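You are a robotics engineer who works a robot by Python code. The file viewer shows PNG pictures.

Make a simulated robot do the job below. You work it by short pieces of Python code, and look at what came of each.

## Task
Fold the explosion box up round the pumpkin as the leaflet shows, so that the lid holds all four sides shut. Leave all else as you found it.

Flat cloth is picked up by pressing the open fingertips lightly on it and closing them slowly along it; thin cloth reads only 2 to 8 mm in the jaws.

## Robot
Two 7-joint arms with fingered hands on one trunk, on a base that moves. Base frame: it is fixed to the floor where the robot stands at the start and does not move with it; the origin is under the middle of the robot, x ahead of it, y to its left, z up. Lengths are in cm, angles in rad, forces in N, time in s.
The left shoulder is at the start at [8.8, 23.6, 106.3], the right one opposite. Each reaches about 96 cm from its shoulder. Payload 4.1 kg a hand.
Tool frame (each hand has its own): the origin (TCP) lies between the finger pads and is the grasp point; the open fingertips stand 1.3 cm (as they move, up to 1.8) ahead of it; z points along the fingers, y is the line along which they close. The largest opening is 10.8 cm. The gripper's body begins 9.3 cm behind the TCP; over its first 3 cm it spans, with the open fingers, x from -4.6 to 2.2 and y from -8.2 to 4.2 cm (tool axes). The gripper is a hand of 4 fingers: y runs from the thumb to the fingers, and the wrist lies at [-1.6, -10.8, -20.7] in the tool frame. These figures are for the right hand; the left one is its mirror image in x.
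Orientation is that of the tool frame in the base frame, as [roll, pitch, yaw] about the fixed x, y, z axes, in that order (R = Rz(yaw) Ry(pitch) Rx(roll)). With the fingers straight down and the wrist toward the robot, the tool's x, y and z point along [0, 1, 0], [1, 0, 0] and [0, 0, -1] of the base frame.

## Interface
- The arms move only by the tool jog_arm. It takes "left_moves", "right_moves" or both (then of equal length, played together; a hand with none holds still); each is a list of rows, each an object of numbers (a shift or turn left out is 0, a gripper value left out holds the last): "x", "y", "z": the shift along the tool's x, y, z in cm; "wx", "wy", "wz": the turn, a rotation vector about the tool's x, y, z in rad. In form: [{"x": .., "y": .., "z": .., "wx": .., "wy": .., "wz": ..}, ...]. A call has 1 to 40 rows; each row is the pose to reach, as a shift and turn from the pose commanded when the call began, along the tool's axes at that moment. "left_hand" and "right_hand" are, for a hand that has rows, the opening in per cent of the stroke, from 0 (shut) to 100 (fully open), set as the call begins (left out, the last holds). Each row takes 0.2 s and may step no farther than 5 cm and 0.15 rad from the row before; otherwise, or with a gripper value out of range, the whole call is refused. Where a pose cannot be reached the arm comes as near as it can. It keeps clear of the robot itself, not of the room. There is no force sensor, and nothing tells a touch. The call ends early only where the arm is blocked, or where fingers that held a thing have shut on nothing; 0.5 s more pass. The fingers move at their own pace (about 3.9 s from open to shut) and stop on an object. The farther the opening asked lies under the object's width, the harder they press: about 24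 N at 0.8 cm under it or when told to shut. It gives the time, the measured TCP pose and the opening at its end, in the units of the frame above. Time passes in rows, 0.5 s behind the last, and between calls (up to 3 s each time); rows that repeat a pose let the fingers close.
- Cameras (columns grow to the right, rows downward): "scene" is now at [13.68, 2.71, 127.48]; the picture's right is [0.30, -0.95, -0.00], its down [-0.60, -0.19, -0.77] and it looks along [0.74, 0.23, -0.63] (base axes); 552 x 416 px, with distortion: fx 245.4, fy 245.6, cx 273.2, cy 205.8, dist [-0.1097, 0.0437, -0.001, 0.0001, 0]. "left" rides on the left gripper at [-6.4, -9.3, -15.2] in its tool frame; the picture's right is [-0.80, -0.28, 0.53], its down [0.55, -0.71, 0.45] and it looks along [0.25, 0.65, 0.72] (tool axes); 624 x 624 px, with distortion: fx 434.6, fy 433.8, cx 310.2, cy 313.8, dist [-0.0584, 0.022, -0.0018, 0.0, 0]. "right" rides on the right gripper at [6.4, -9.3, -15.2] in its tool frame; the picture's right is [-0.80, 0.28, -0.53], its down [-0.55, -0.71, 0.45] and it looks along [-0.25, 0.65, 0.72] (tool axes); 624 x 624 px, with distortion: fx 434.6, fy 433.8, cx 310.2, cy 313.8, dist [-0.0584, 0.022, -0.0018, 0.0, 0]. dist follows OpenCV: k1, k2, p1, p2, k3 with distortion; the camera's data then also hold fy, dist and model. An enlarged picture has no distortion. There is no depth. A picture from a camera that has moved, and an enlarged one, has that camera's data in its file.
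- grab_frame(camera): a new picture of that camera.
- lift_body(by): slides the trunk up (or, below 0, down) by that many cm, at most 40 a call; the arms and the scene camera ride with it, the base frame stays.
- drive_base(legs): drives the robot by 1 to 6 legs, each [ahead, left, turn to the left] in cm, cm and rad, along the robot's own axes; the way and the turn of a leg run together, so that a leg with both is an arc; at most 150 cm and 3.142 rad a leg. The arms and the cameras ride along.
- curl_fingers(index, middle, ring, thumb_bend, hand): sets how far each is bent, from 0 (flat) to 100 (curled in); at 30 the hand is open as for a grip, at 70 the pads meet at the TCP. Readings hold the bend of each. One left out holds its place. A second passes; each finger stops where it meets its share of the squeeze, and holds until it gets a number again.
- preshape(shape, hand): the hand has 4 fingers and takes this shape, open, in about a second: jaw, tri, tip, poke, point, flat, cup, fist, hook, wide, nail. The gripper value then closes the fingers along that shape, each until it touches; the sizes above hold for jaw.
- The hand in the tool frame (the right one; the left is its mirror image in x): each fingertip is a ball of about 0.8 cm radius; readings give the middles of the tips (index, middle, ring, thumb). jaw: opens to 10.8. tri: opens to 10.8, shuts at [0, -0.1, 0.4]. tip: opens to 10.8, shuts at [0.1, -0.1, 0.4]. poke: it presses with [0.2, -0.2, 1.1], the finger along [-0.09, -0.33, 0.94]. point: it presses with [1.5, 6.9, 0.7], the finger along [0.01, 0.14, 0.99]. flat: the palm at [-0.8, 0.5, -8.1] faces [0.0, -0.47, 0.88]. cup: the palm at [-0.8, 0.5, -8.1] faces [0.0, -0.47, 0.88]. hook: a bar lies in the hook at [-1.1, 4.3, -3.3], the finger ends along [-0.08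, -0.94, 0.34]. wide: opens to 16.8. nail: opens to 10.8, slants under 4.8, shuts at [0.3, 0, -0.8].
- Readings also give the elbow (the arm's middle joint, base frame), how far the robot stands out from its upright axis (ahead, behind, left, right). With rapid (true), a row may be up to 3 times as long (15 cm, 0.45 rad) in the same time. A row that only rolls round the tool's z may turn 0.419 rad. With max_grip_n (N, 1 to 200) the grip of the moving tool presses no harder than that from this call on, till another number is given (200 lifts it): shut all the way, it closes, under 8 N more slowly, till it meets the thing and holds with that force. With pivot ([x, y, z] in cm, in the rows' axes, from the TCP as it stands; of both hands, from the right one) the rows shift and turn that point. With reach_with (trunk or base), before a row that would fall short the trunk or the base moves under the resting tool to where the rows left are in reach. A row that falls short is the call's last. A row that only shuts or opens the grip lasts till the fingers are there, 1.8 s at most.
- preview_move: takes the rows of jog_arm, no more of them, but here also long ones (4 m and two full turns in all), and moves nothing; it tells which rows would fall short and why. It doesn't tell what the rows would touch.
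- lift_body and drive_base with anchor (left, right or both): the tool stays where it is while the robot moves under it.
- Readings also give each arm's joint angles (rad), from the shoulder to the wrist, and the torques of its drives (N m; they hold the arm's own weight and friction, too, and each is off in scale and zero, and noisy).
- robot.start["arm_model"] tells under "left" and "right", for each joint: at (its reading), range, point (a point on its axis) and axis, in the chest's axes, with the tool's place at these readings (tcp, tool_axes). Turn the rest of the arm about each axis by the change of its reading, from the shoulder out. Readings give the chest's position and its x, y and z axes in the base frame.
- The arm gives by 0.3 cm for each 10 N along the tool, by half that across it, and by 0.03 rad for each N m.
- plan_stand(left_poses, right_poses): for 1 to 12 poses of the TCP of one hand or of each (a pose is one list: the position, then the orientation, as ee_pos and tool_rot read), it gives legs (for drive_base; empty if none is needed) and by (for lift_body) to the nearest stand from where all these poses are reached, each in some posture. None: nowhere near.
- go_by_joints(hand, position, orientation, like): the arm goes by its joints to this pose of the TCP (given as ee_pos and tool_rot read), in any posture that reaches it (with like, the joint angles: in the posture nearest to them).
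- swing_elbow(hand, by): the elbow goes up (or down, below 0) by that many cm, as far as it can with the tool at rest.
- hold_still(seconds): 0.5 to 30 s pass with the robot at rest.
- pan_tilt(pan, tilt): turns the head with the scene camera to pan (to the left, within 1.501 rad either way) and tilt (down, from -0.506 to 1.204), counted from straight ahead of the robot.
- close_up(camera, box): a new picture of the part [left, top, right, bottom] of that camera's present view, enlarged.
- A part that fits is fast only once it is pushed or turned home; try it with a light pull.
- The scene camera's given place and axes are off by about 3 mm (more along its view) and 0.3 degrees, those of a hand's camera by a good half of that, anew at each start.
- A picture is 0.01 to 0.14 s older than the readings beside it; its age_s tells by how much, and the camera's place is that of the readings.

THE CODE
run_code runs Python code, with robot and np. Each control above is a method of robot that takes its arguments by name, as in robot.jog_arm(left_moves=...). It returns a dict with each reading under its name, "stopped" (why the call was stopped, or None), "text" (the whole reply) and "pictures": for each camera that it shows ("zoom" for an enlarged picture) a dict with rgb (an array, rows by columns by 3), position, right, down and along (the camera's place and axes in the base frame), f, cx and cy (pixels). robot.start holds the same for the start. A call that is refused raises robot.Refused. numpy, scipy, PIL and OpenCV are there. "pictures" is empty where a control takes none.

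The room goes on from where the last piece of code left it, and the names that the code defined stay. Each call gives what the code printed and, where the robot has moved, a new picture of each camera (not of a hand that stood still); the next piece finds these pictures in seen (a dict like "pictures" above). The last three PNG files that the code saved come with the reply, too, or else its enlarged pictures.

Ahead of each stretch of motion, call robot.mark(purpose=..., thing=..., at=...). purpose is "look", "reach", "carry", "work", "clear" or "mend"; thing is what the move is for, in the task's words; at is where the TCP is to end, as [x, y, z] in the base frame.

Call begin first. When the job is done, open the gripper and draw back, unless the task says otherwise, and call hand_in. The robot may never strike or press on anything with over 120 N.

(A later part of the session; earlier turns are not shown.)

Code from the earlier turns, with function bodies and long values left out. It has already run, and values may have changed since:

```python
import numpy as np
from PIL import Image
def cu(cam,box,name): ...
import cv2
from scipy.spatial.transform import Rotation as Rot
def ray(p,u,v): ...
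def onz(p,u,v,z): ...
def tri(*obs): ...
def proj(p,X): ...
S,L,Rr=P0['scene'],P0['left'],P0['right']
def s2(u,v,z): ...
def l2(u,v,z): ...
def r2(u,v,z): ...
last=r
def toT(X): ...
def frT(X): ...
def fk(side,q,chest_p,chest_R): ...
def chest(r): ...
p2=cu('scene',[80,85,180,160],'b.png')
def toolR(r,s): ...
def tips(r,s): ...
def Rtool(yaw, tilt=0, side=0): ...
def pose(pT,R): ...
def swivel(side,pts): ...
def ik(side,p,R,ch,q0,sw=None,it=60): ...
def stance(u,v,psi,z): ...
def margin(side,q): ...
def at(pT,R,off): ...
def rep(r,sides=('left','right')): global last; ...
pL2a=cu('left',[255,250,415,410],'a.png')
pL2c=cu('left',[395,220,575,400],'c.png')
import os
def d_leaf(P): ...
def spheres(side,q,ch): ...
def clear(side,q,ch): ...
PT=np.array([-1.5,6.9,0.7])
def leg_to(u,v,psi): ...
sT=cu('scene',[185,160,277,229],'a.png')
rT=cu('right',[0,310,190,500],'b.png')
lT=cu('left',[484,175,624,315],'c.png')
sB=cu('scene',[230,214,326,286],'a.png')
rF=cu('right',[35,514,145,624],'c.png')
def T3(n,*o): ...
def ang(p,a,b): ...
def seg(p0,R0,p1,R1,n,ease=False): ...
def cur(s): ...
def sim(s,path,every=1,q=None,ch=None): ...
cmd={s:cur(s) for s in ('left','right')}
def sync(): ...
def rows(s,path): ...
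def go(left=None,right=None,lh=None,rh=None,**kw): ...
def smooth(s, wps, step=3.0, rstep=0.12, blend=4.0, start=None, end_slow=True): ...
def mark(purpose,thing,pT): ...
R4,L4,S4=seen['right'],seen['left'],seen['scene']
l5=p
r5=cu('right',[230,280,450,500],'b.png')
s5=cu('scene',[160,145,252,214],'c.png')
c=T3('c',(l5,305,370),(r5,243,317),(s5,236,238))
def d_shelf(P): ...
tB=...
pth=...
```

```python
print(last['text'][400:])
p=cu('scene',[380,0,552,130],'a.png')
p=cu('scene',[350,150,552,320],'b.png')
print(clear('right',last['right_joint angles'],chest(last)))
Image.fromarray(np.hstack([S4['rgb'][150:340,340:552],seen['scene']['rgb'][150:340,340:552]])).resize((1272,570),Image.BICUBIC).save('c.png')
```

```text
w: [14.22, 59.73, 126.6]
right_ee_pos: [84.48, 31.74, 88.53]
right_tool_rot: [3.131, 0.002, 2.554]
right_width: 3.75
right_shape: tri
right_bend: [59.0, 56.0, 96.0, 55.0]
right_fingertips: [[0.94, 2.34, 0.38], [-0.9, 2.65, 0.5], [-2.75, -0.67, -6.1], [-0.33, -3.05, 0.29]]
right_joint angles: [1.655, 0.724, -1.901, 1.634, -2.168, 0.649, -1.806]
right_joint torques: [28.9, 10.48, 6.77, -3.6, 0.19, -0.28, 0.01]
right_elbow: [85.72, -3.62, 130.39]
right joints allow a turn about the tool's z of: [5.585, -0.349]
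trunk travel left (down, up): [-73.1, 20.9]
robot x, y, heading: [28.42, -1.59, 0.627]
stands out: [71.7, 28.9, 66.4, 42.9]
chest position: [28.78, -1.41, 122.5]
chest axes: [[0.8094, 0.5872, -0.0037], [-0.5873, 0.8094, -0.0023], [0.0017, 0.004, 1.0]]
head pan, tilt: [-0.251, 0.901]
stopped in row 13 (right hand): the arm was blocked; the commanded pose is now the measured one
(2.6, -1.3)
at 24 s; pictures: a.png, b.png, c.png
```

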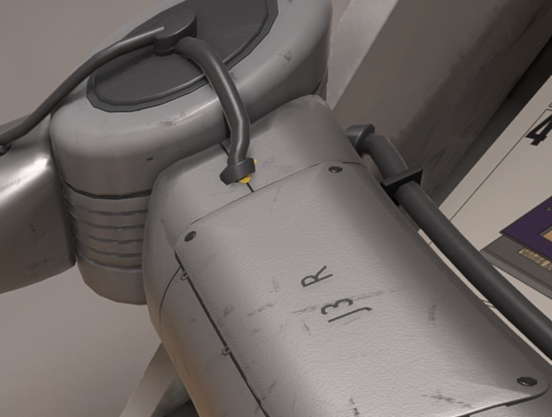

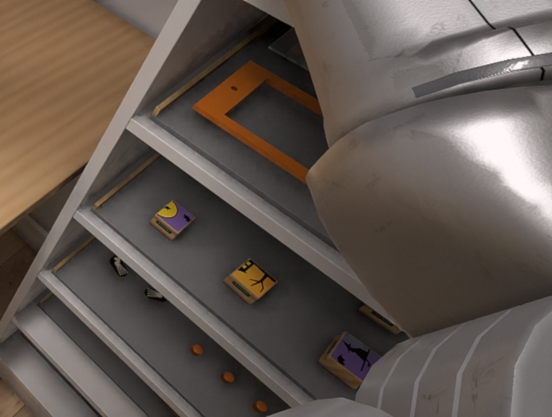

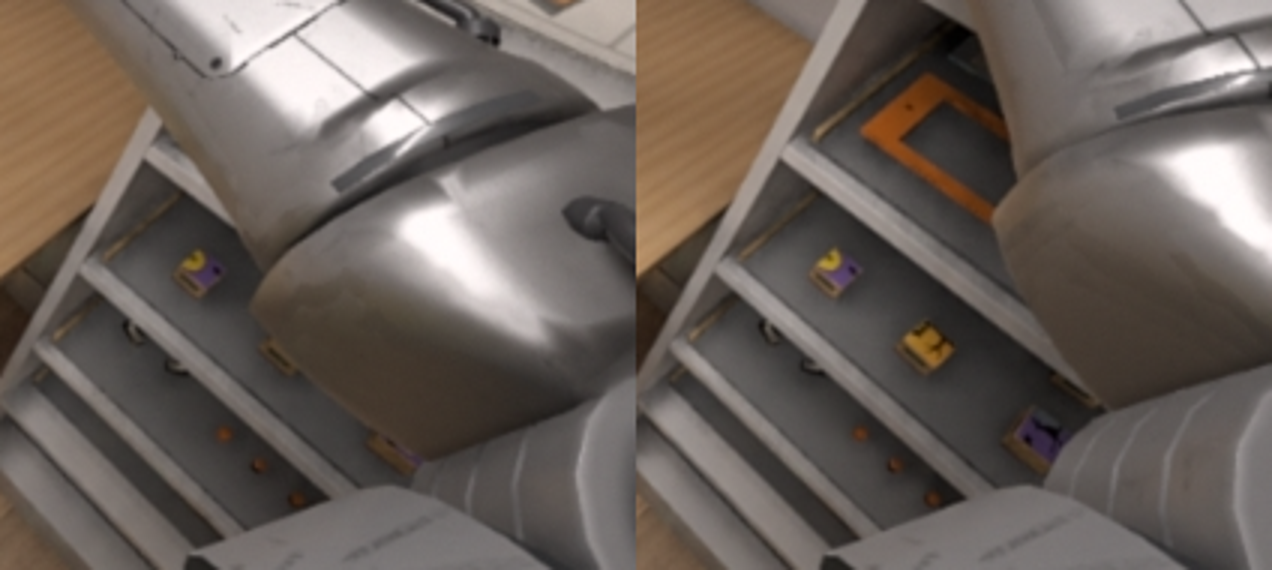

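```python
def check(s,path,q=None,ch=None):
    q=np.array(last[s+'_joint angles']) if q is None else q;ch=ch or chest(last)
    o=[];Q=[]
    for p,R in path:
        q,e,pts=ik(s,p,R,ch,q);o.append((e,margin(s,q))+clear(s,q,ch));Q.append(q)
    o=np.array(o);return dict(e=round(o[:,0].max(),2),m=round(o[:,1].min(),2),leaf=o[:,2].min(),shelf=o[:,3].min()),Q
_go=go
def go(left=None,right=None,lh=None,rh=None,leaf=0.5,shelf=1.0,**kw):
    for s,p in (('left',left),('right',right)):
        if p:
            c,_=check(s,p);print('check',s,{k:float(v) for k,v in c.items()})
            assert c['leaf']>=leaf and c['shelf']>=shelf,'too close'
            t=robot.preview_move(**{s+'_moves':rows(s,p)})['text']
            if not (left and right): assert 'every row is in reach' in t,t
    if left and right:
        n=max(len(left),len(right))
        t=robot.preview_move(left_moves=rows('left',list(left)+[left[-1]]*(n-len(left))),right_moves=rows('right',list(right)+[right[-1]]*(n-len(right))))['text']
        assert 'every row is in reach' in t,t
    return _go(left,right,lh,rh,**kw)
sync()
q,e,pts=ik('right',*cur('right'),chest(last),last['right_joint angles'],np.deg2rad(50))
dz=pts[3][2]-last['right_elbow'][2];print(dz,clear('right',q,chest(last)),q)
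ok=True
for a in np.linspace(0,1,6):
    ch=stance(-42.7+a*(-50+42.7),32.7+a*(43-32.7),-22.8,122.5)
    q,e,pts=ik('right',*cur('right'),ch,q);c=clear('right',q,ch);print(round(e,2),round(margin('right',q),2),c,round(np.rad2deg(swivel('right',pts))))
    ok&=(c[1]>0.5 and e<0.5)
sim('right',smooth('right',[(frT([1,0.85,84]),Rtool(-8)),(frT([-1.2,0.85,78.8]),Rtool(-8))]),q=q,ch=ch,every=2)
assert ok
mark('mend','elbow clear of the shelf',toT(last['right_ee_pos']))
r=robot.swing_elbow(hand='right',by=float(dz));rep(r,('right',))
mark('carry','pumpkin',[-1.2,0.85,79])
r=robot.drive_base(legs=[leg_to(-50,43,-22.8)],anchor='right');rep(r);sync()
print(toT(r['chest position']),clear('right',last['right_joint angles'],chest(last)))
```

```text
4.041855464606726 (2.5, 3.1) [ 1.8   0.63 -2.11  1.61 -2.16  0.51 -1.63]
0.0 0.45 (2.5, 3.1) 50
0.0 0.4 (2.5, 4.9) 52
0.01 0.33 (2.5, 7.1) 55
0.0 0.25 (2.5, 9.5) 58
0.02 0.25 (2.5, 10.2) 55
0.01 0.36 (2.5, 10.1) 47
0 [13.5  2.3 88.2] e 0.0 m 0.3 sw 50 (2.6, 10.4) elb [-21.  -5. 131.] [ 1.71  0.66 -2.27  1.23 -1.38  0.23 -2.51]
2 [ 8.7  1.8 86.6] e 0.0 m 0.28 sw 56 (3.8, 10.0) elb [-22.  -6. 133.] [ 1.75  0.69 -2.29  1.41 -1.91  0.26 -1.93]
4 [ 3.6  1.2 84.8] e 0.0 m 0.42 sw 50 (6.2, 5.9) elb [-25. -10. 132.] [ 1.67  0.82 -2.14  1.6  -2.25  0.44 -1.69]
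6 [-0.2  0.9 81.3] e 0.0 m 0.41 sw 46 (7.4, 3.5) elb [-27. -12. 128.] [ 1.55  0.88 -2.06  1.7  -2.45  0.54 -1.58]
8 [-1.2  0.8 78.8] e 0.0 m 0.33 sw 45 (7.1, 3.0) elb [-28. -12. 126.] [ 1.49  0.88 -2.03  1.7  -2.53  0.56 -1.54]
t 24.9 stopped None
right tcpT [14.5   2.59 88.31] y [ 1.   -0.04  0.01] z [ 0.01  0.   -1.  ] w 3.75 elbT [-13.1 -13.5 134.5] q [1.794, 0.641, -2.101, 1.63, -2.183, 0.527, -1.616]
t 28.3 stopped None
left tcpT [  6.86  50.46 116.91] y [ 0.92 -0.38 -0.  ] z [-0. -0. -1.] w 10.77 elbT [ -5.   87.5 126.6] q [0.977, 1.44, -0.375, 2.155, -1.756, 1.606, -2.241]
right tcpT [14.71  2.53 88.41] y [ 1.   -0.03  0.01] z [ 0.01 -0.   -1.  ] w 3.75 elbT [-20.8  -5.9 130.8] q [1.695, 0.681, -2.199, 1.225, -1.415, 0.276, -2.525]
[-49.54  42.52 122.22] (2.5, 9.5)
at 28 s; pictures: scene, right, left
```

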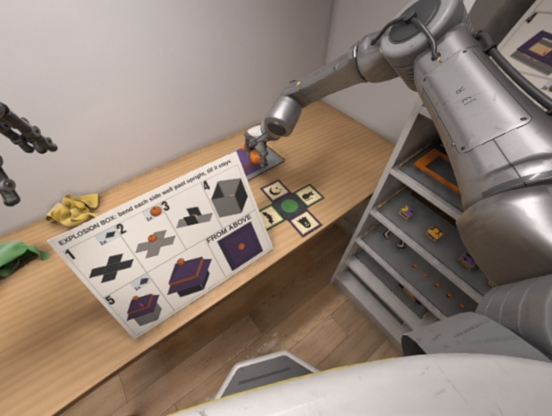

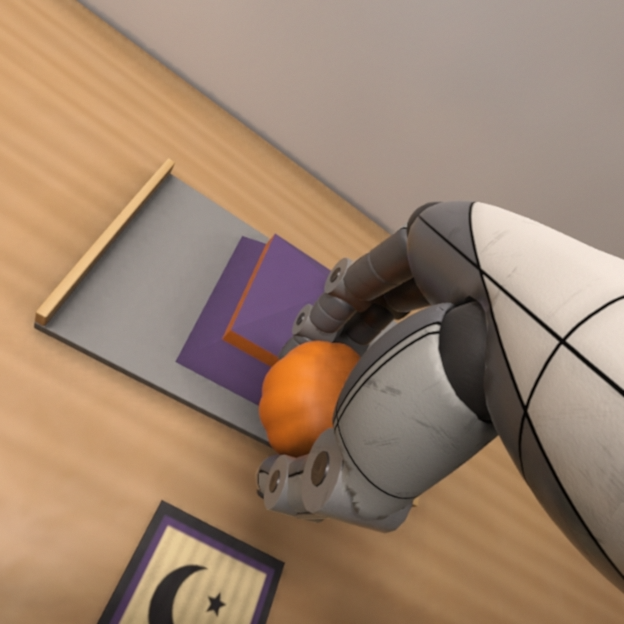

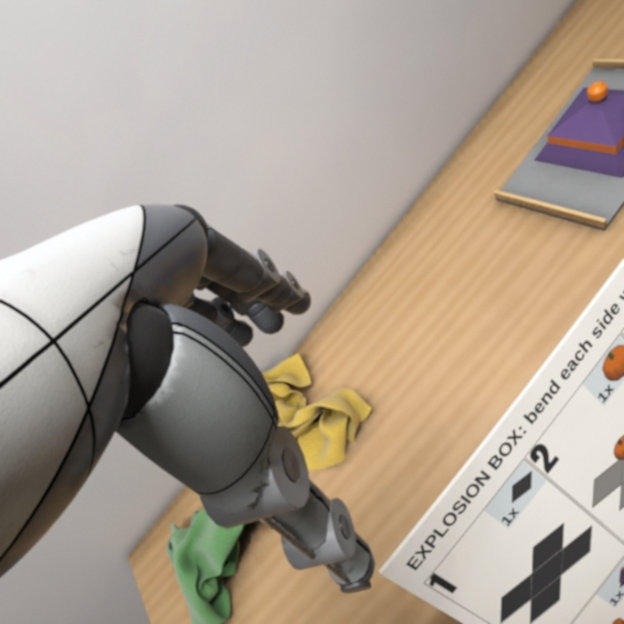

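```python
S6,R6,L6=seen['scene'],seen['right'],seen['left']
s6=cu('scene',[244,170,336,239],'a.png')
r6a=cu('right',[140,220,330,410],'b.png')
r6b=cu('right',[135,464,295,624],'c.png')
l6=cu('left',[500,66,624,190],'d.png')
im=Image.new('RGB',(1248,624));im.paste(Image.open('b.png'),(0,0));im.paste(Image.open('c.png'),(624,0));im.save('b.png');os.remove('c.png')
```

```text
at 28 s; pictures: a.png, d.png, b.png
```

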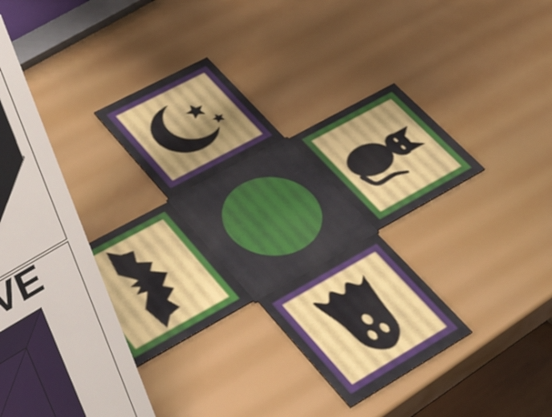

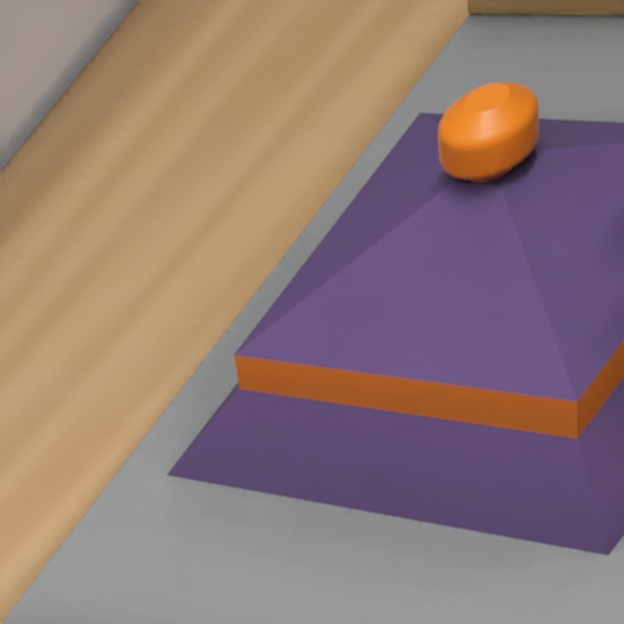

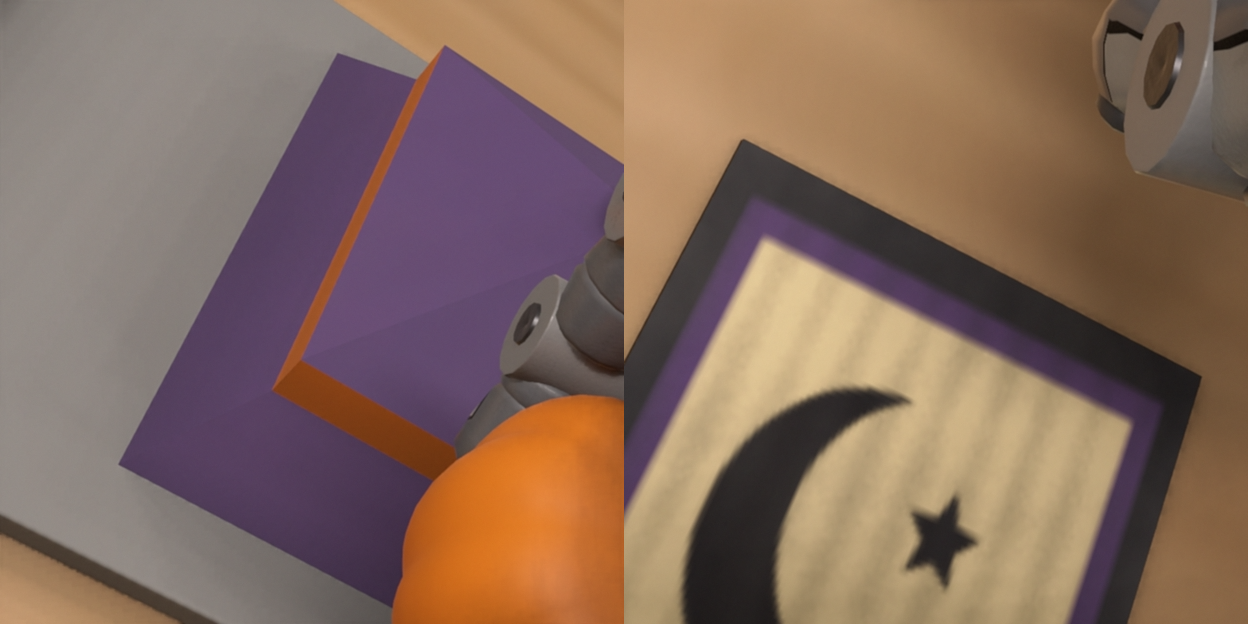

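```python
from scipy.optimize import least_squares
# (camera, stand, picture, {name:(u,v)}, pixel sigma)
OBS=[
('left',0,L,{'catN':(463.8,122.3),'catF':(401.8,139.3),'ghR':(537.8,153.8),'ghL':(538.3,214.8),'moR':(337.3,199.8)},0.7),
('right',0,Rr,{'catN':(135,189.3),'catF':(98.3,118.3),'ghR':(77,289)},0.7),
('left',0,pL2c,{'moR':(38,244),'catF':(207,92),'catN':(379,67),'ghR':(579,193),'ghL':(584,367)},1.2),
('left',0,pL2a,{'skFL':(159,408),'skNR':(418,154),'btFL':(152,346),'btNL':(322,331),'bbNL':(334,344),'btNR':(349,152),'stem':(115,455)},1.2),
('scene',0,p2,{'moL':(35,212),'moR':(123,117),'catF':(323,54),'catN':(446,74),'ghR':(511,186),'ghL':(443,290)},1.2),
('scene',1,sB,{'moL':(107,82),'moR':(217,22),'catF':(395,49),'catN':(480,142),'ghR':(463,320),'ghL':(344,402),'batN':(133,363)},1.2),
('scene',1,sT,{'stem':(101.5,217),'knob':(283,141),'skFL':(165.5,218),'skNL':(264,341),'skNR':(432,245),'btFL':(190,187),'btNL':(266,277),'bbNL':(267,289),'btNR':(395,207),'btFR':(315,123)},1.2),
('right',1,rT,{'stem':(96,132),'knob':(434,274),'skFL':(234,163),'skFR':(566,217),'skNL':(145,510),'skNR':(528,529),'btFL':(286,177),'btNL':(224,440),'bbNL':(220,448),'btNR':(516,461)},1.2),
('right',1,rF,{'moL':(150,212),'moR':(598,220)},1.5),
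('left',1,lT,{'stem':(191,402),'knob':(529,112),'skFL':(243,361),'btFR':(472,69),'btFL':(304,285),'btNL':(602,380),'bbNL':(601,403)},1.2),
('right',1,R4,{'stem':(243,427),'skFL':(278,455)},0.8),
('scene',2,s6,{'moL':(94,113),'moR':(208,57.5),'catF':(394,84),'catN':(485,169),'ghR':(472,331),'ghL':(351,407)},1.2),
('right',2,r6a,{'skFL':(337,53),'skNL':(119,464),'btFL':(445,45),'btNL':(302,359),'bbNL':(272,389)},1.2),
('right',2,r6b,{'moL':(119,138),'moR':(577,376)},1.5),
('left',2,l6,{'knob':(487,97),'skFL':(168,474),'skNL':(609,554),'btFL':(235,355),'btNL':(578,401),'bbNL':(577,438),'btFR':(420,113)},1.2),
]
CI={'scene':0,'left':1,'right':2}
def adj(p,e):
    q=dict(p);Rc=np.stack([p['right'],p['down'],p['along']],1)
    q['position']=np.array(p['position'])+Rc@e[:3];Rn=Rc@Rot.from_rotvec(e[3:]).as_matrix()
    q['right'],q['down'],q['along']=Rn.T;return q
def model_pts(x):
    bu,bv,bz,ba,hl,hw,lu,lv,lz,la,sk,bd,zb,zt_,zk,pu,pv,pz=x
    def r2_(a,u,v): return np.cos(a)*u-np.sin(a)*v,np.sin(a)*u+np.cos(a)*v
    o={}
    for n,(u,v) in {'moL':(hl,hw),'moR':(hl,-hw),'catF':(hw,-hl),'catN':(-hw,-hl),'ghR':(-hl,-hw),'ghL':(-hl,hw),'batN':(-hw,hl),'batF':(hw,hl)}.items():
        a,b=r2_(ba,u,v);o[n]=np.array([bu+a,bv+b,bz])
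    for c,(su,sv) in {'FL':(1,1),'FR':(1,-1),'NL':(-1,1),'NR':(-1,-1)}.items():
        for n,h,z in (('sk',sk,0),('bb',bd,zb),('bt',bd,zt_)):
            a,b=r2_(la,su*h,sv*h);o[n+c]=np.array([lu+a,lv+b,lz+z])
    o['knob']=np.array([lu,lv,lz+zk]);o['stem']=np.array([pu,pv,pz]);return o
def res(x):
    M=model_pts(x[:18]);E=x[18:36].reshape(3,6);O=np.vstack([x[36:42].reshape(2,3),np.zeros(3)]);J=x[42:].reshape(-1,6)
    o=[]
    for k,(cam,st,p,d,sg) in enumerate(OBS):
        q=adj(p,E[CI[cam]]+J[k]);X=np.array([M[n] for n in d])
        X=X@Rot.from_euler('z',O[st,2]).as_matrix().T+[O[st,0],O[st,1],0]
        o.append(((proj(q,frT(X))-np.array(list(d.values())))/sg).ravel())
    o.append((E/np.array([[.3,.3,.45,.005,.005,.005],[.17,.17,.25,.003,.003,.003],[.17,.17,.25,.003,.003,.003]])).ravel())
    o.append((J/np.array([.04,.04,.04,.001,.001,.001])).ravel());o.append((O/[1,1,.02]).ravel())
    return np.concatenate(o)
x0=np.r_[-1.2,.85,77.2,-.045,12.4,4.13,25.75,1.2,77.8,0,6.35,4.7,2.4,3.6,8.6,30.5,11.9,82.6,np.zeros(24+6*len(OBS))]
sol=least_squares(res,x0,x_scale='jac')
sd=np.sqrt(np.diag(np.linalg.inv(sol.jac.T@sol.jac)))
np.set_printoptions(precision=3)
print(sol.cost,len(sol.fun));print(sol.x[:18]);print(sd[:18]);EC=sol.x[18:36].reshape(3,6);print(EC);print(sol.x[36:42])
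np.set_printoptions(precision=2)
def C(p,cam): return adj(p,EC[CI[cam]])
t=np.array(robot.start['right_fingertips'])@toolR(robot.start,'right').T+robot.start['right_ee_pos']
print(proj(C(Rr,'right'),t),proj(Rr,t))
```

```text
85.73903608356767 285
[-1.149  0.4   77.798 -0.04  12.31   4.132 25.272  1.159 78.617  0.022  6.259  4.63   2.254  3.558  8.624 29.675 11.787 83.318]
[0.135 0.134 0.195 0.003 0.034 0.015 0.162 0.138 0.2   0.002 0.018 0.014 0.036 0.027 0.043 0.172 0.137 0.21 ]
[[-0.21  -0.195  0.229  0.003  0.004  0.   ]
 [ 0.148 -0.014 -0.155  0.002  0.003 -0.001]
 [ 0.054 -0.071  0.214  0.001  0.001 -0.001]]
[ 0.492  0.162 -0.009  0.265  0.315 -0.016]
[[317.13 301.06]
 [344.61 319.55]
 [376.85 336.34]
 [258.4  563.73]] [[318.41 299.33]
 [345.63 317.65]
 [377.58 334.28]
 [261.19 557.76]]
at 28 s; pictures: none, as the robot has not moved
```

```python
mark('carry','pumpkin',[-0.95,0.45,79.2])
r=go(right=smooth('right',[(frT([1,0.5,85]),Rtool(-8)),(frT([-0.95,0.45,80.3]),Rtool(-8))],step=2.8))
print(clear('right',last['right_joint angles'],chest(last)))
s7=cu('scene',[244,170,336,239],'a.png')
```

```text
check right {'e': 0.02, 'm': 0.21, 'leaf': 2.6, 'shelf': 2.7}
t 30.5 stopped None
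right tcpT [-0.87  0.5  80.15] y [ 0.99 -0.14  0.01] z [ 0.01 -0.   -1.  ] w 3.75 elbT [-29.4 -14.4 125.6] q [1.456, 0.951, -1.932, 1.749, -2.484, 0.611, -1.648]
   right err [ 0.08  0.05 -0.15] rot [-0.006, -0.0, 0.002] tips [[0.94, 2.34, 0.38], [-0.9, 2.65, 0.5], [-2.75, -0.67, -6.1], [-0.33, -3.05, 0.29]] tq [27.94, 10.07, 7.27, -1.49, -0.07, -0.1, 0.04]
(7.9, 1.0)
at 30 s; pictures: scene, right, a.png
```

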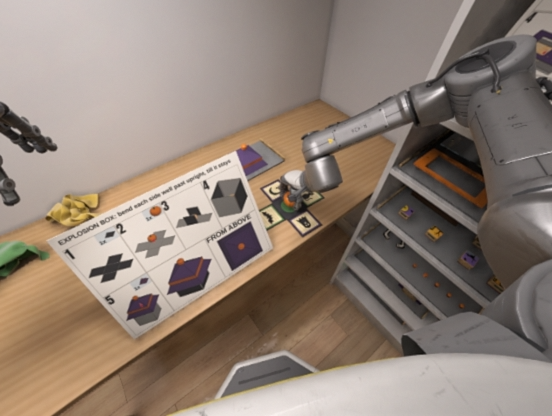

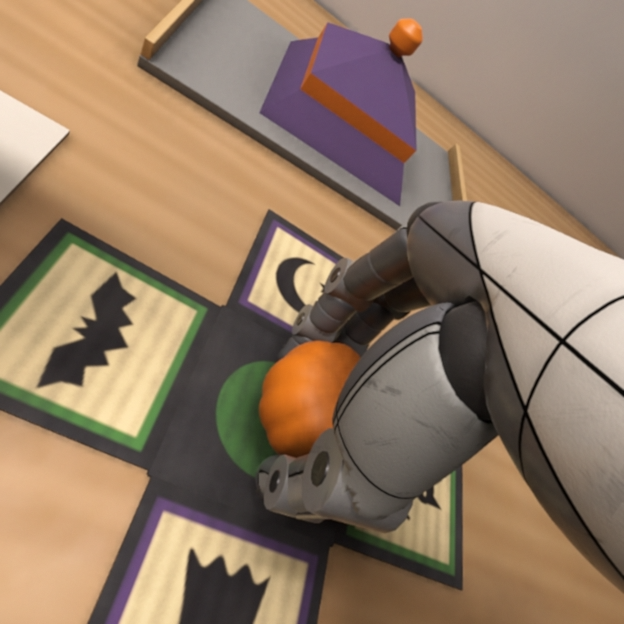

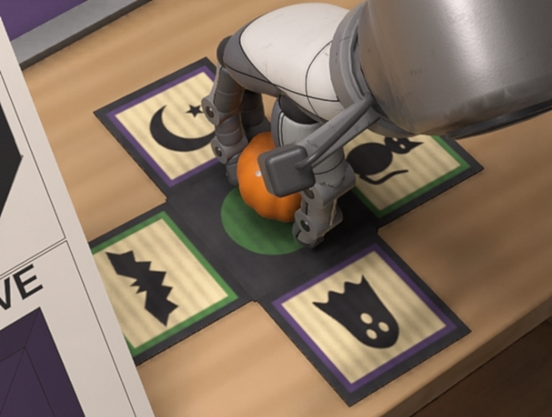

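```python
R7=seen['right']
def subpix(p,pts,w=4):
    g=cv2.cvtColor(p['rgb'],cv2.COLOR_RGB2GRAY).astype(np.float32)
    c=np.array(pts,np.float32).reshape(-1,1,2).copy()
    cv2.cornerSubPix(g,c,(w,w),(-1,-1),(3,40,0.01));return c.reshape(-1,2)
d={'batF':(62,218),'moL':(269,209),'catN':(462,589),'skFL':(290,41),'skNL':(260,112),'skNR':(401,205),'btFL':(328,23),'btNL':(311,72),'bbNL':(301,87),'btNR':(417,151)}
M=model_pts(sol.x[:18])
print(np.hstack([list(d.values()),subpix(R7,list(d.values())),proj(C(R7,'right'),frT([M[n] for n in d]))]))
OBS.append(('right',2,R7,d,0.8))
def BA():
    global sol,EC
    x0=np.r_[sol.x,np.zeros(42+6*len(OBS)-len(sol.x))]
    sol=least_squares(res,x0,x_scale='jac',loss='soft_l1')
    sd=np.sqrt(np.diag(np.linalg.inv(sol.jac.T@sol.jac)))
    np.set_printoptions(precision=3)
    print(sol.cost,len(sol.fun));print(sol.x[:18]);print(sd[:18]);EC=sol.x[18:36].reshape(3,6);print(EC);print(sol.x[36:42])
    np.set_printoptions(precision=2)
BA()
i=0
for cam,st,p,d,sg in OBS:
    print(cam,st,np.abs(sol.fun[i:i+2*len(d)]).max().round(1),sol.x[42:].reshape(-1,6)[[o[2] is p for o in OBS].index(True)]/[.04,.04,.04,.001,.001,.001]);i+=2*len(d)
print(proj(C(s7,'scene'),tips(last,'right')),proj(C(s7,'scene'),R7['position']))
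T3('leaflet corner',(C(R7,'right'),70,132),(C(S6,'scene'),237,149))
print(toT(onz(C(R7,'right'),70,132,77.6)),toT(onz(C(R7,'right'),0,91,77.6)),toT(onz(C(R7,'right'),0,202,77.6)))
```

```text
[[ 62.   218.    61.39 217.63  58.64 226.07]
 [269.   209.   268.42 208.6  266.6  213.4 ]
 [462.   589.   462.03 590.04 460.6  594.48]
 [290.    41.   290.58  40.91 289.69  40.54]
 [260.   112.   258.86 112.46 256.93 111.61]
 [401.   205.   399.39 205.91 397.28 206.15]
 [328.    23.   327.32  21.87 325.95  22.1 ]
 [311.    72.   311.    72.   308.38  72.34]
 [301.    87.   299.66  88.26 298.16  88.25]
 [417.   151.   416.18 149.28 413.61 150.62]]
78.53602714189307 311
[-1.138  0.623 78.147 -0.04  12.228  4.101 25.09   1.236 78.844  0.023  6.24   4.621  2.247  3.527  8.581 29.46  11.84  83.554]
[0.157 0.15  0.209 0.003 0.035 0.015 0.188 0.161 0.217 0.003 0.018 0.014 0.041 0.034 0.049 0.198 0.161 0.229]
[[-0.229 -0.269  0.369  0.003  0.003 -0.   ]
 [ 0.255 -0.029 -0.249  0.001  0.002 -0.002]
 [ 0.004  0.013  0.034  0.004  0.    -0.002]]
[ 0.271  0.216 -0.007  0.308  0.297 -0.014]
left 0 1.6 [-0.01 -0.19 -0.3   0.35  0.06 -0.28]
right 0 0.6 [ 0.07 -0.2   0.04  0.12  0.07  0.06]
left 0 0.6 [-0.32  0.58  0.22 -1.37 -0.8   0.63]
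left 0 1.8 [ 0.61 -0.4  -0.14  0.76  2.78 -0.64]
scene 0 0.8 [-0.18  0.14  0.05 -0.43 -0.23  0.03]
scene 1 1.5 [-0.85 -0.28  0.11  0.81 -3.1   1.91]
scene 1 2.2 [ 0.38  0.16 -0.03 -0.3   1.11 -0.31]
right 1 1.0 [ 0.59  3.35  0.04 -1.11  0.34 -2.76]
right 1 1.3 [-1.05 -0.68  0.04  0.63 -1.02  2.76]
left 1 2.7 [ 0.18 -0.34 -0.28  0.08  0.43 -1.13]
right 1 0.9 [-0.1  -0.17  0.08  0.14 -0.12  0.06]
scene 2 2.1 [ 0.41 -0.12 -0.08  0.17  0.63 -0.84]
right 2 2.6 [ 0.67 -3.16  0.71  0.31  1.36  0.79]
right 2 1.2 [ 0.46  0.26 -0.11 -0.03  0.15 -0.53]
left 2 1.8 [-0.2   0.36  0.38 -0.08 -0.73  1.75]
right 2 2.6 [-1.05  0.95 -0.85 -0.04 -0.56 -0.51]
[[237.91 170.26]
 [263.04 156.03]
 [332.9  103.76]
 [308.26 227.47]] [[280.53 165.54]]
leaflet corner [ 3.53 11.45 94.64] [8.41, 8.41]
[ 9.05 15.06 77.6 ] [ 9.07 18.5  77.6 ] [ 3.24 15.08 77.6 ]
at 30 s; pictures: none, as the robot has not moved
```

```python
p1_=frT([-0.95,0.6,79.5])
r=go(right=seg(*cmd['right'],p1_,Rtool(-8),2),shelf=0.5)
mark('clear','pumpkin',[-0.95,0.6,79.5])
r=go(right=[cmd['right']]*2,rh=48,shelf=0.5)
r=go(right=[cmd['right']]*2,rh=70,shelf=0.5)
s8=cu('scene',[244,170,336,239],'a.png')
```

```text
check right {'e': 0.01, 'm': 0.38, 'leaf': 7.4, 'shelf': 1.3}
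t 31.3 stopped None
right tcpT [-1.05  0.6  79.51] y [ 0.99 -0.14  0.  ] z [ 0. -0. -1.] w 3.82 elbT [-29.4 -14.4 125.1] q [1.438, 0.942, -1.925, 1.74, -2.501, 0.614, -1.639]
   right err [-0.1   0.    0.01] rot [-0.004, -0.001, 0.004] tips [[0.94, 2.34, 0.38], [-0.92, 2.47, 0.37], [-2.75, -0.67, -6.1], [-0.33, -3.05, 0.29]] tq [27.22, 8.75, 6.35, -1.0, 0.14, -0.11, -0.01]
check right {'e': 0.01, 'm': 0.38, 'leaf': 7.4, 'shelf': 1.3}
t 33.0 stopped None
right tcpT [-1.07  0.6  79.39] y [ 0.99 -0.14  0.  ] z [ 0. -0. -1.] w 4.89 elbT [-29.1 -14.6 125. ] q [1.436, 0.944, -1.925, 1.742, -2.499, 0.614, -1.639]
   right err [-0.12  0.   -0.11] rot [-0.002, -0.001, 0.004] tips [[0.89, 2.97, 0.38], [-0.84, 3.4, 0.41], [-2.74, -0.67, -6.23], [-0.33, -3.05, 0.29]] tq [27.43, 8.95, 5.96, -1.72, 0.08, -0.13, -0.03]
check right {'e': 0.01, 'm': 0.38, 'leaf': 7.4, 'shelf': 1.3}
t 34.3 stopped None
right tcpT [-1.    0.69 79.46] y [ 0.99 -0.14  0.  ] z [ 0. -0. -1.] w 7.57 elbT [-29.2 -14.1 124.9] q [1.435, 0.944, -1.922, 1.744, -2.506, 0.616, -1.637]
   right err [-0.05  0.09 -0.04] rot [-0.005, -0.0, 0.002] tips [[0.89, 4.66, 0.55], [-1.05, 4.42, 0.45], [-2.66, -0.71, -5.97], [-0.46, -4.65, 0.32]] tq [27.11, 11.03, 5.65, -1.46, -0.06, 0.23, 0.05]
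at 34 s; pictures: scene, right, a.png
```

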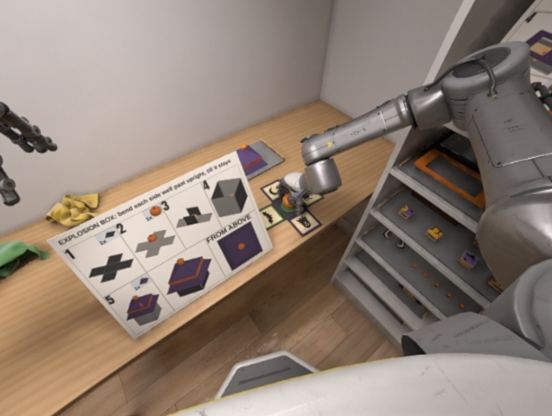

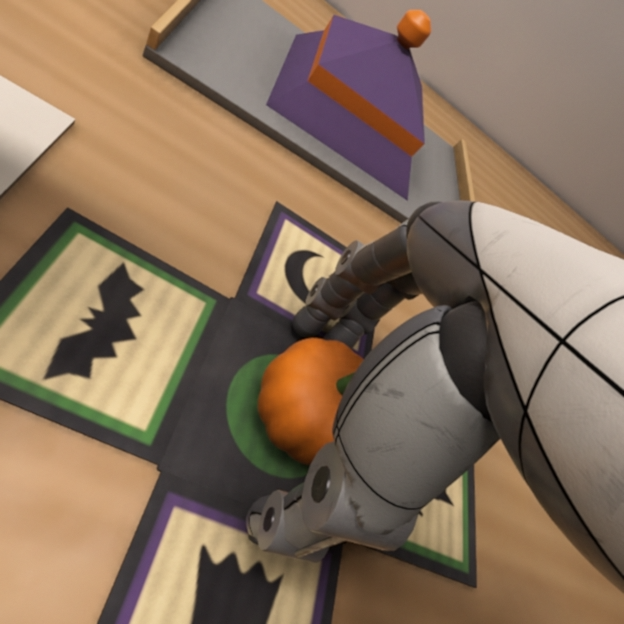

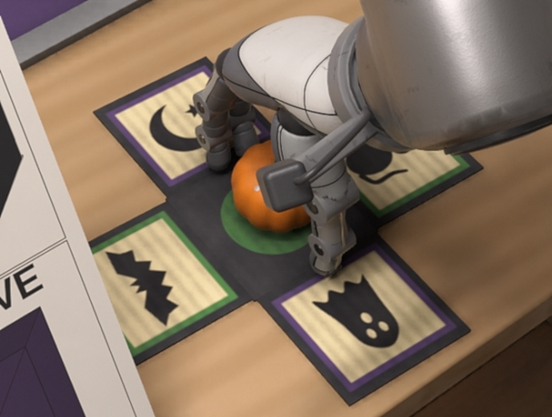

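```python
R8=seen['right']
print(proj(C(R8,'right'),frT([[-1.14,.62,80.05],[-1.14,.62,81.8]])),proj(C(s8,'scene'),frT([[-1.14,.62,80.05]])))
ZT=78.0
LA=np.array([-11.3,78.0]);LB=np.array([4.0,104.5])
mark('clear','pumpkin',[2,0.6,87])
r=go(right=smooth('right',[(frT([-0.9,0.6,85.5]),Rtool(-8)),(frT([4,0.3,88]),Rtool(-8,3))],step=2.5,blend=2),shelf=0.5)
mark('reach','far side of the box',[10.5,0,79])
r=robot.preshape(shape='nail',hand='right');rep(r,('right',));print(r['right_fingertips'])
r=go(right=smooth('right',[(frT([10.3,-0.5,82.0]),Rtool(-6,8))],step=1.5),rh=40)
r9=cu('right',[230,250,420,560],'a.png')
s9=cu('scene',[220,145,312,214],'b.png')
```

```text
[[307.8  406.32]
 [331.8  392.8 ]] [[275.55 193.31]]
check right {'e': 0.0, 'm': 0.4, 'leaf': 6.8, 'shelf': 1.2}
t 36.8 stopped None
right tcpT [ 4.17  0.34 87.86] y [ 0.99 -0.14 -0.05] z [-0.05  0.01 -1.  ] w 7.55 elbT [-26.4 -11.4 133.1] q [1.705, 0.894, -2.107, 1.6, -1.991, 0.468, -1.95]
   right err [ 0.17  0.04 -0.14] rot [-0.006, 0.003, 0.003] tips [[0.89, 4.66, 0.55], [-0.89, 4.48, 0.47], [-2.66, -0.71, -5.97], [-0.46, -4.65, 0.32]] tq [29.31, 8.93, 6.27, -3.62, 0.33, -0.14, -0.1]
t 37.7 stopped None
right tcpT [ 4.07  0.5  87.69] y [ 0.99 -0.14 -0.05] z [-0.05  0.01 -1.  ] w 10.1 elbT [-26.4 -11.4 133.1] q [1.703, 0.894, -2.105, 1.602, -1.998, 0.469, -1.944]
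[[0.13, 6.04, 0.29], [-0.95, -0.27, -4.81], [-2.66, -0.71, -5.97], [-0.72, -6.14, 0.17]]
check right {'e': 0.01, 'm': 0.38, 'leaf': 4.8, 'shelf': 4.8}
t 40.3 stopped None
right tcpT [10.41 -0.52 81.82] y [ 0.98 -0.11 -0.14] z [-0.14  0.02 -0.99] w 4.44 elbT [-22.4  -8.9 124.7] q [1.511, 0.73, -2.042, 1.173, -1.457, 0.436, -2.601]
   right err [ 0.11 -0.02 -0.18] rot [-0.002, 0.001, 0.003] tips [[0.14, 2.89, -0.81], [-0.95, -0.41, -5.11], [-2.66, -0.71, -5.97], [-0.08, -2.91, -0.91]] tq [33.45, 11.57, 6.07, -4.44, 0.63, -0.45, 0.17]
at 40 s; pictures: scene, right, a.png, b.png
```

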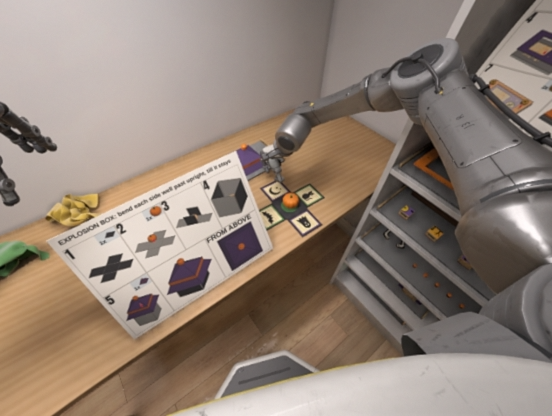

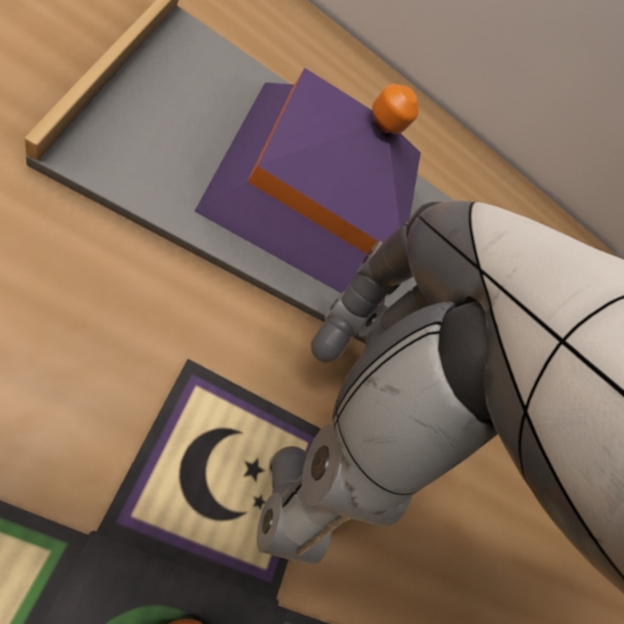

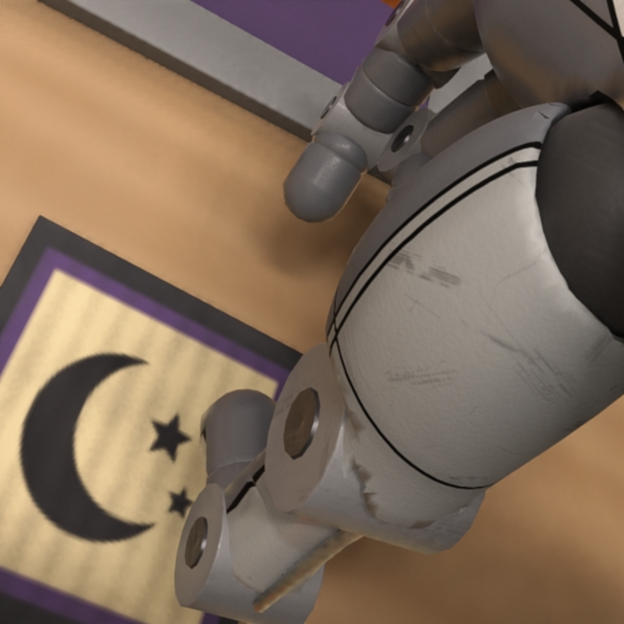

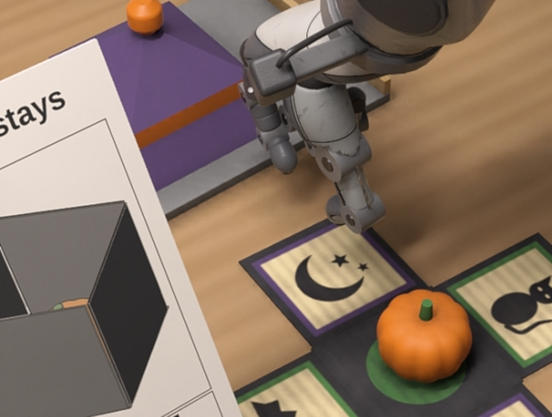

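```python
R9=seen['right']
def intool(p,s,u,v,x):
    o,d=ray(C(p,s),u,v);t,R=cur(s);o=R.T@(o-t);d=R.T@d;return o+d*(x-o[0])/d[0]
print('idx tip',intool(r9,'right',313,192,0.14),'DIP',intool(r9,'right',330,107,1.1),intool(r9,'right',330,107,1.35),'PIP',intool(r9,'right',392,15,1.6))
print('th tip',intool(r9,'right',238,425,-0.08),'IP',intool(r9,'right',196,542,0.6),intool(r9,'right',196,542,0.9))
print('stem',toT(onz(C(s9,'scene'),427,303,82.85)),toT(onz(C(s9,'scene'),424,335,80.05)),'disc',toT(onz(C(s9,'scene'),416,367,78.12)))
print('moL',toT(onz(C(R9,'right'),189,359.5,78.12)),toT(onz(C(r9,'right'),40,215,78.12)),toT(onz(C(s9,'scene'),238,263,78.12)))
print('notch',toT(onz(C(R9,'right'),96,531,78.12)),toT(onz(C(R9,'right'),91,533,78.12)),toT(onz(C(R9,'right'),279,603,78.12)))
print(model_pts(sol.x[:18])['moL'],toT(tips(last,'right')))
print(proj(C(s9,'scene'),tips(last,'right')))
T3('IP cap',(C(s9,'scene'),338,212),(C(r9,'right'),196,542))
a=cu('right',[285,280,389,384],'a.png');b=cu('right',[235,440,339,544],'b.png')
Image.fromarray(s9['rgb']).crop((220,60,420,260)).resize((1000,1000),Image.BICUBIC).save('c.png')
```

```text
idx tip [ 0.14  2.74 -0.87] DIP [ 1.1   3.73 -2.44] [ 1.35  3.12 -3.05] PIP [ 1.6   4.21 -5.09]
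th tip [-0.08 -2.84 -0.62] IP [ 0.6  -5.45 -2.09] [ 0.9  -5.65 -2.77]
stem [-0.8   0.13 82.85] [-0.75  0.08 80.05] disc [-1.12  0.82 78.12]
moL [11.48  4.1  78.12] [11.51  4.16 78.12] [11.35  4.31 78.12]
notch [ 3.54  4.56 78.12] [ 3.42  4.7  78.12] [ 3.04 -3.9  78.12]
[11.24  4.24 78.15] [[13.38 -0.7  82.23]
 [10.6  -1.5  86.94]
 [10.24 -3.18 87.83]
 [ 7.66 -0.3  83.12]]
[[284.69 158.63]
 [324.21 118.91]
 [352.2   98.25]
 [338.1  206.17]]
IP cap [ 5.33  1.32 85.71] [0.21, 0.21]
at 40 s; pictures: a.png, b.png, c.png
```

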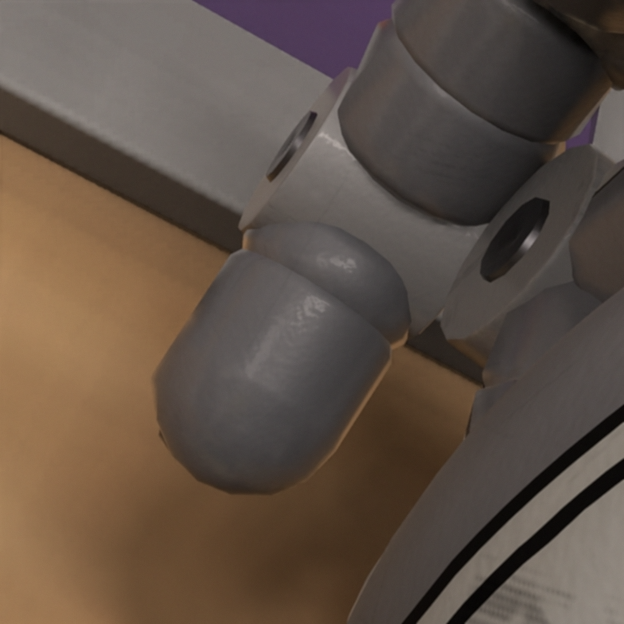

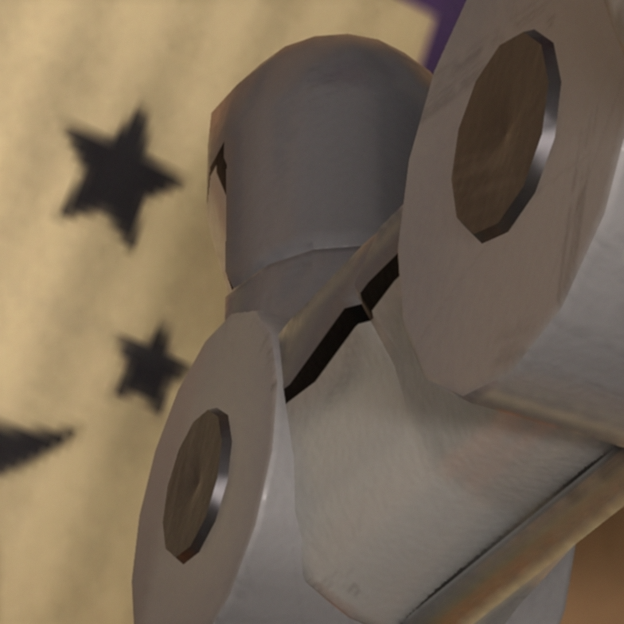

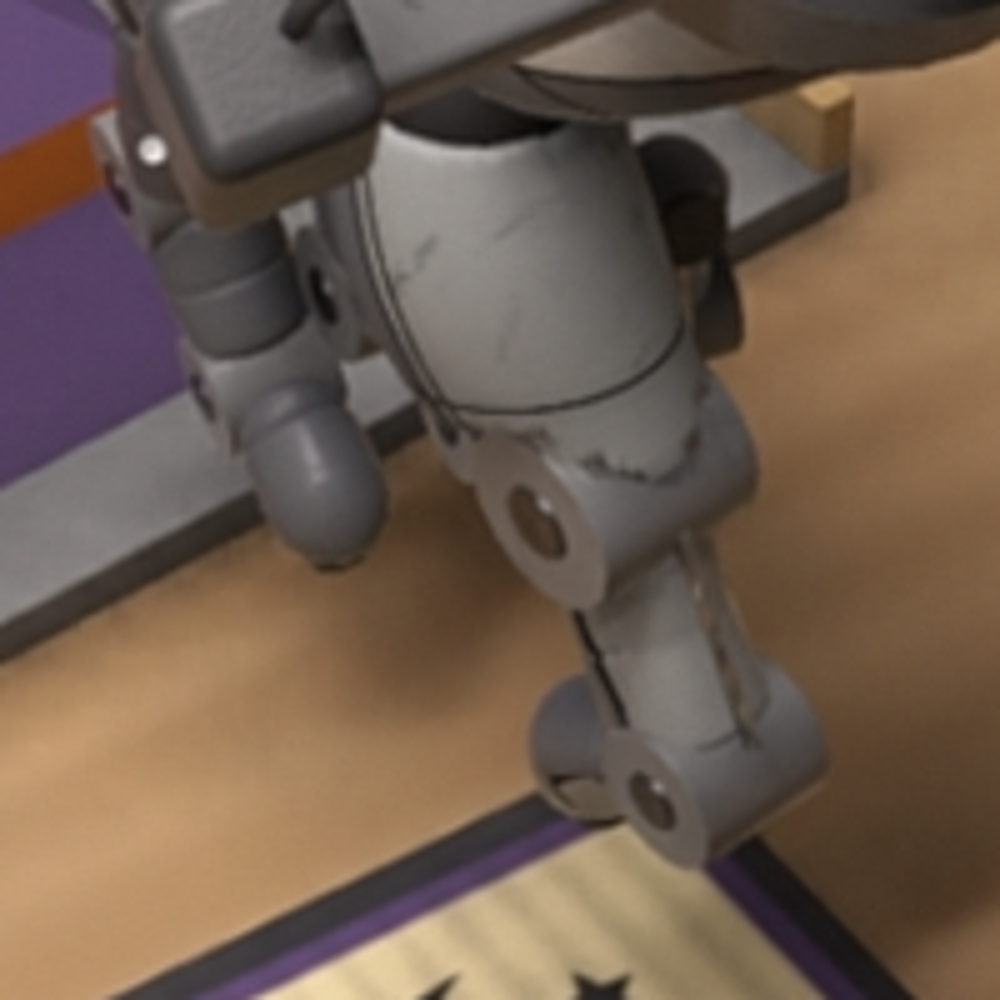

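```python
IX=np.array([0.15,2.1,-0.8])
RF=Rtool(-6,10)
def fp(pT,R,off): return (frT(pT)-R@off,R)
r=go(right=smooth('right',[fp([12.4,0.1,79.25],RF,IX)],step=1.0),rh=25)
print(toT(tips(last,'right')),last['right_bend'])
s10=cu('scene',[220,145,312,214],'b.png')
Image.fromarray(s10['rgb']).crop((220,120,420,320)).resize((1000,1000),Image.BICUBIC).save('b.png')
a=cu('right',[255,300,385,430],'a.png')
```

```text
check right {'e': 0.01, 'm': 0.33, 'leaf': 5.5, 'shelf': 6.6}
t 41.9 stopped None
right tcpT [10.05  0.1  78.67] y [ 0.98 -0.11 -0.17] z [-0.17  0.01 -0.99] w 2.66 elbT [-22.   -8.1 122.5] q [1.461, 0.681, -2.035, 1.114, -1.447, 0.447, -2.623]
   right err [-0.14 -0.08 -0.16] rot [-0.005, -0.005, 0.002] tips [[0.23, 2.19, -0.64], [-0.95, -0.41, -5.11], [-2.7, -0.8, -5.88], [-0.02, -2.15, -0.89]] tq [33.13, 10.21, 6.13, -5.79, 0.71, -0.56, -0.03]
[[12.33  0.09 78.93]
 [10.41 -0.87 83.78]
 [ 9.97 -2.58 84.61]
 [ 8.09  0.29 79.91]] [68.0, 93.0, 95.0, 29.0]
at 42 s; pictures: scene, right, b.png, a.png
```

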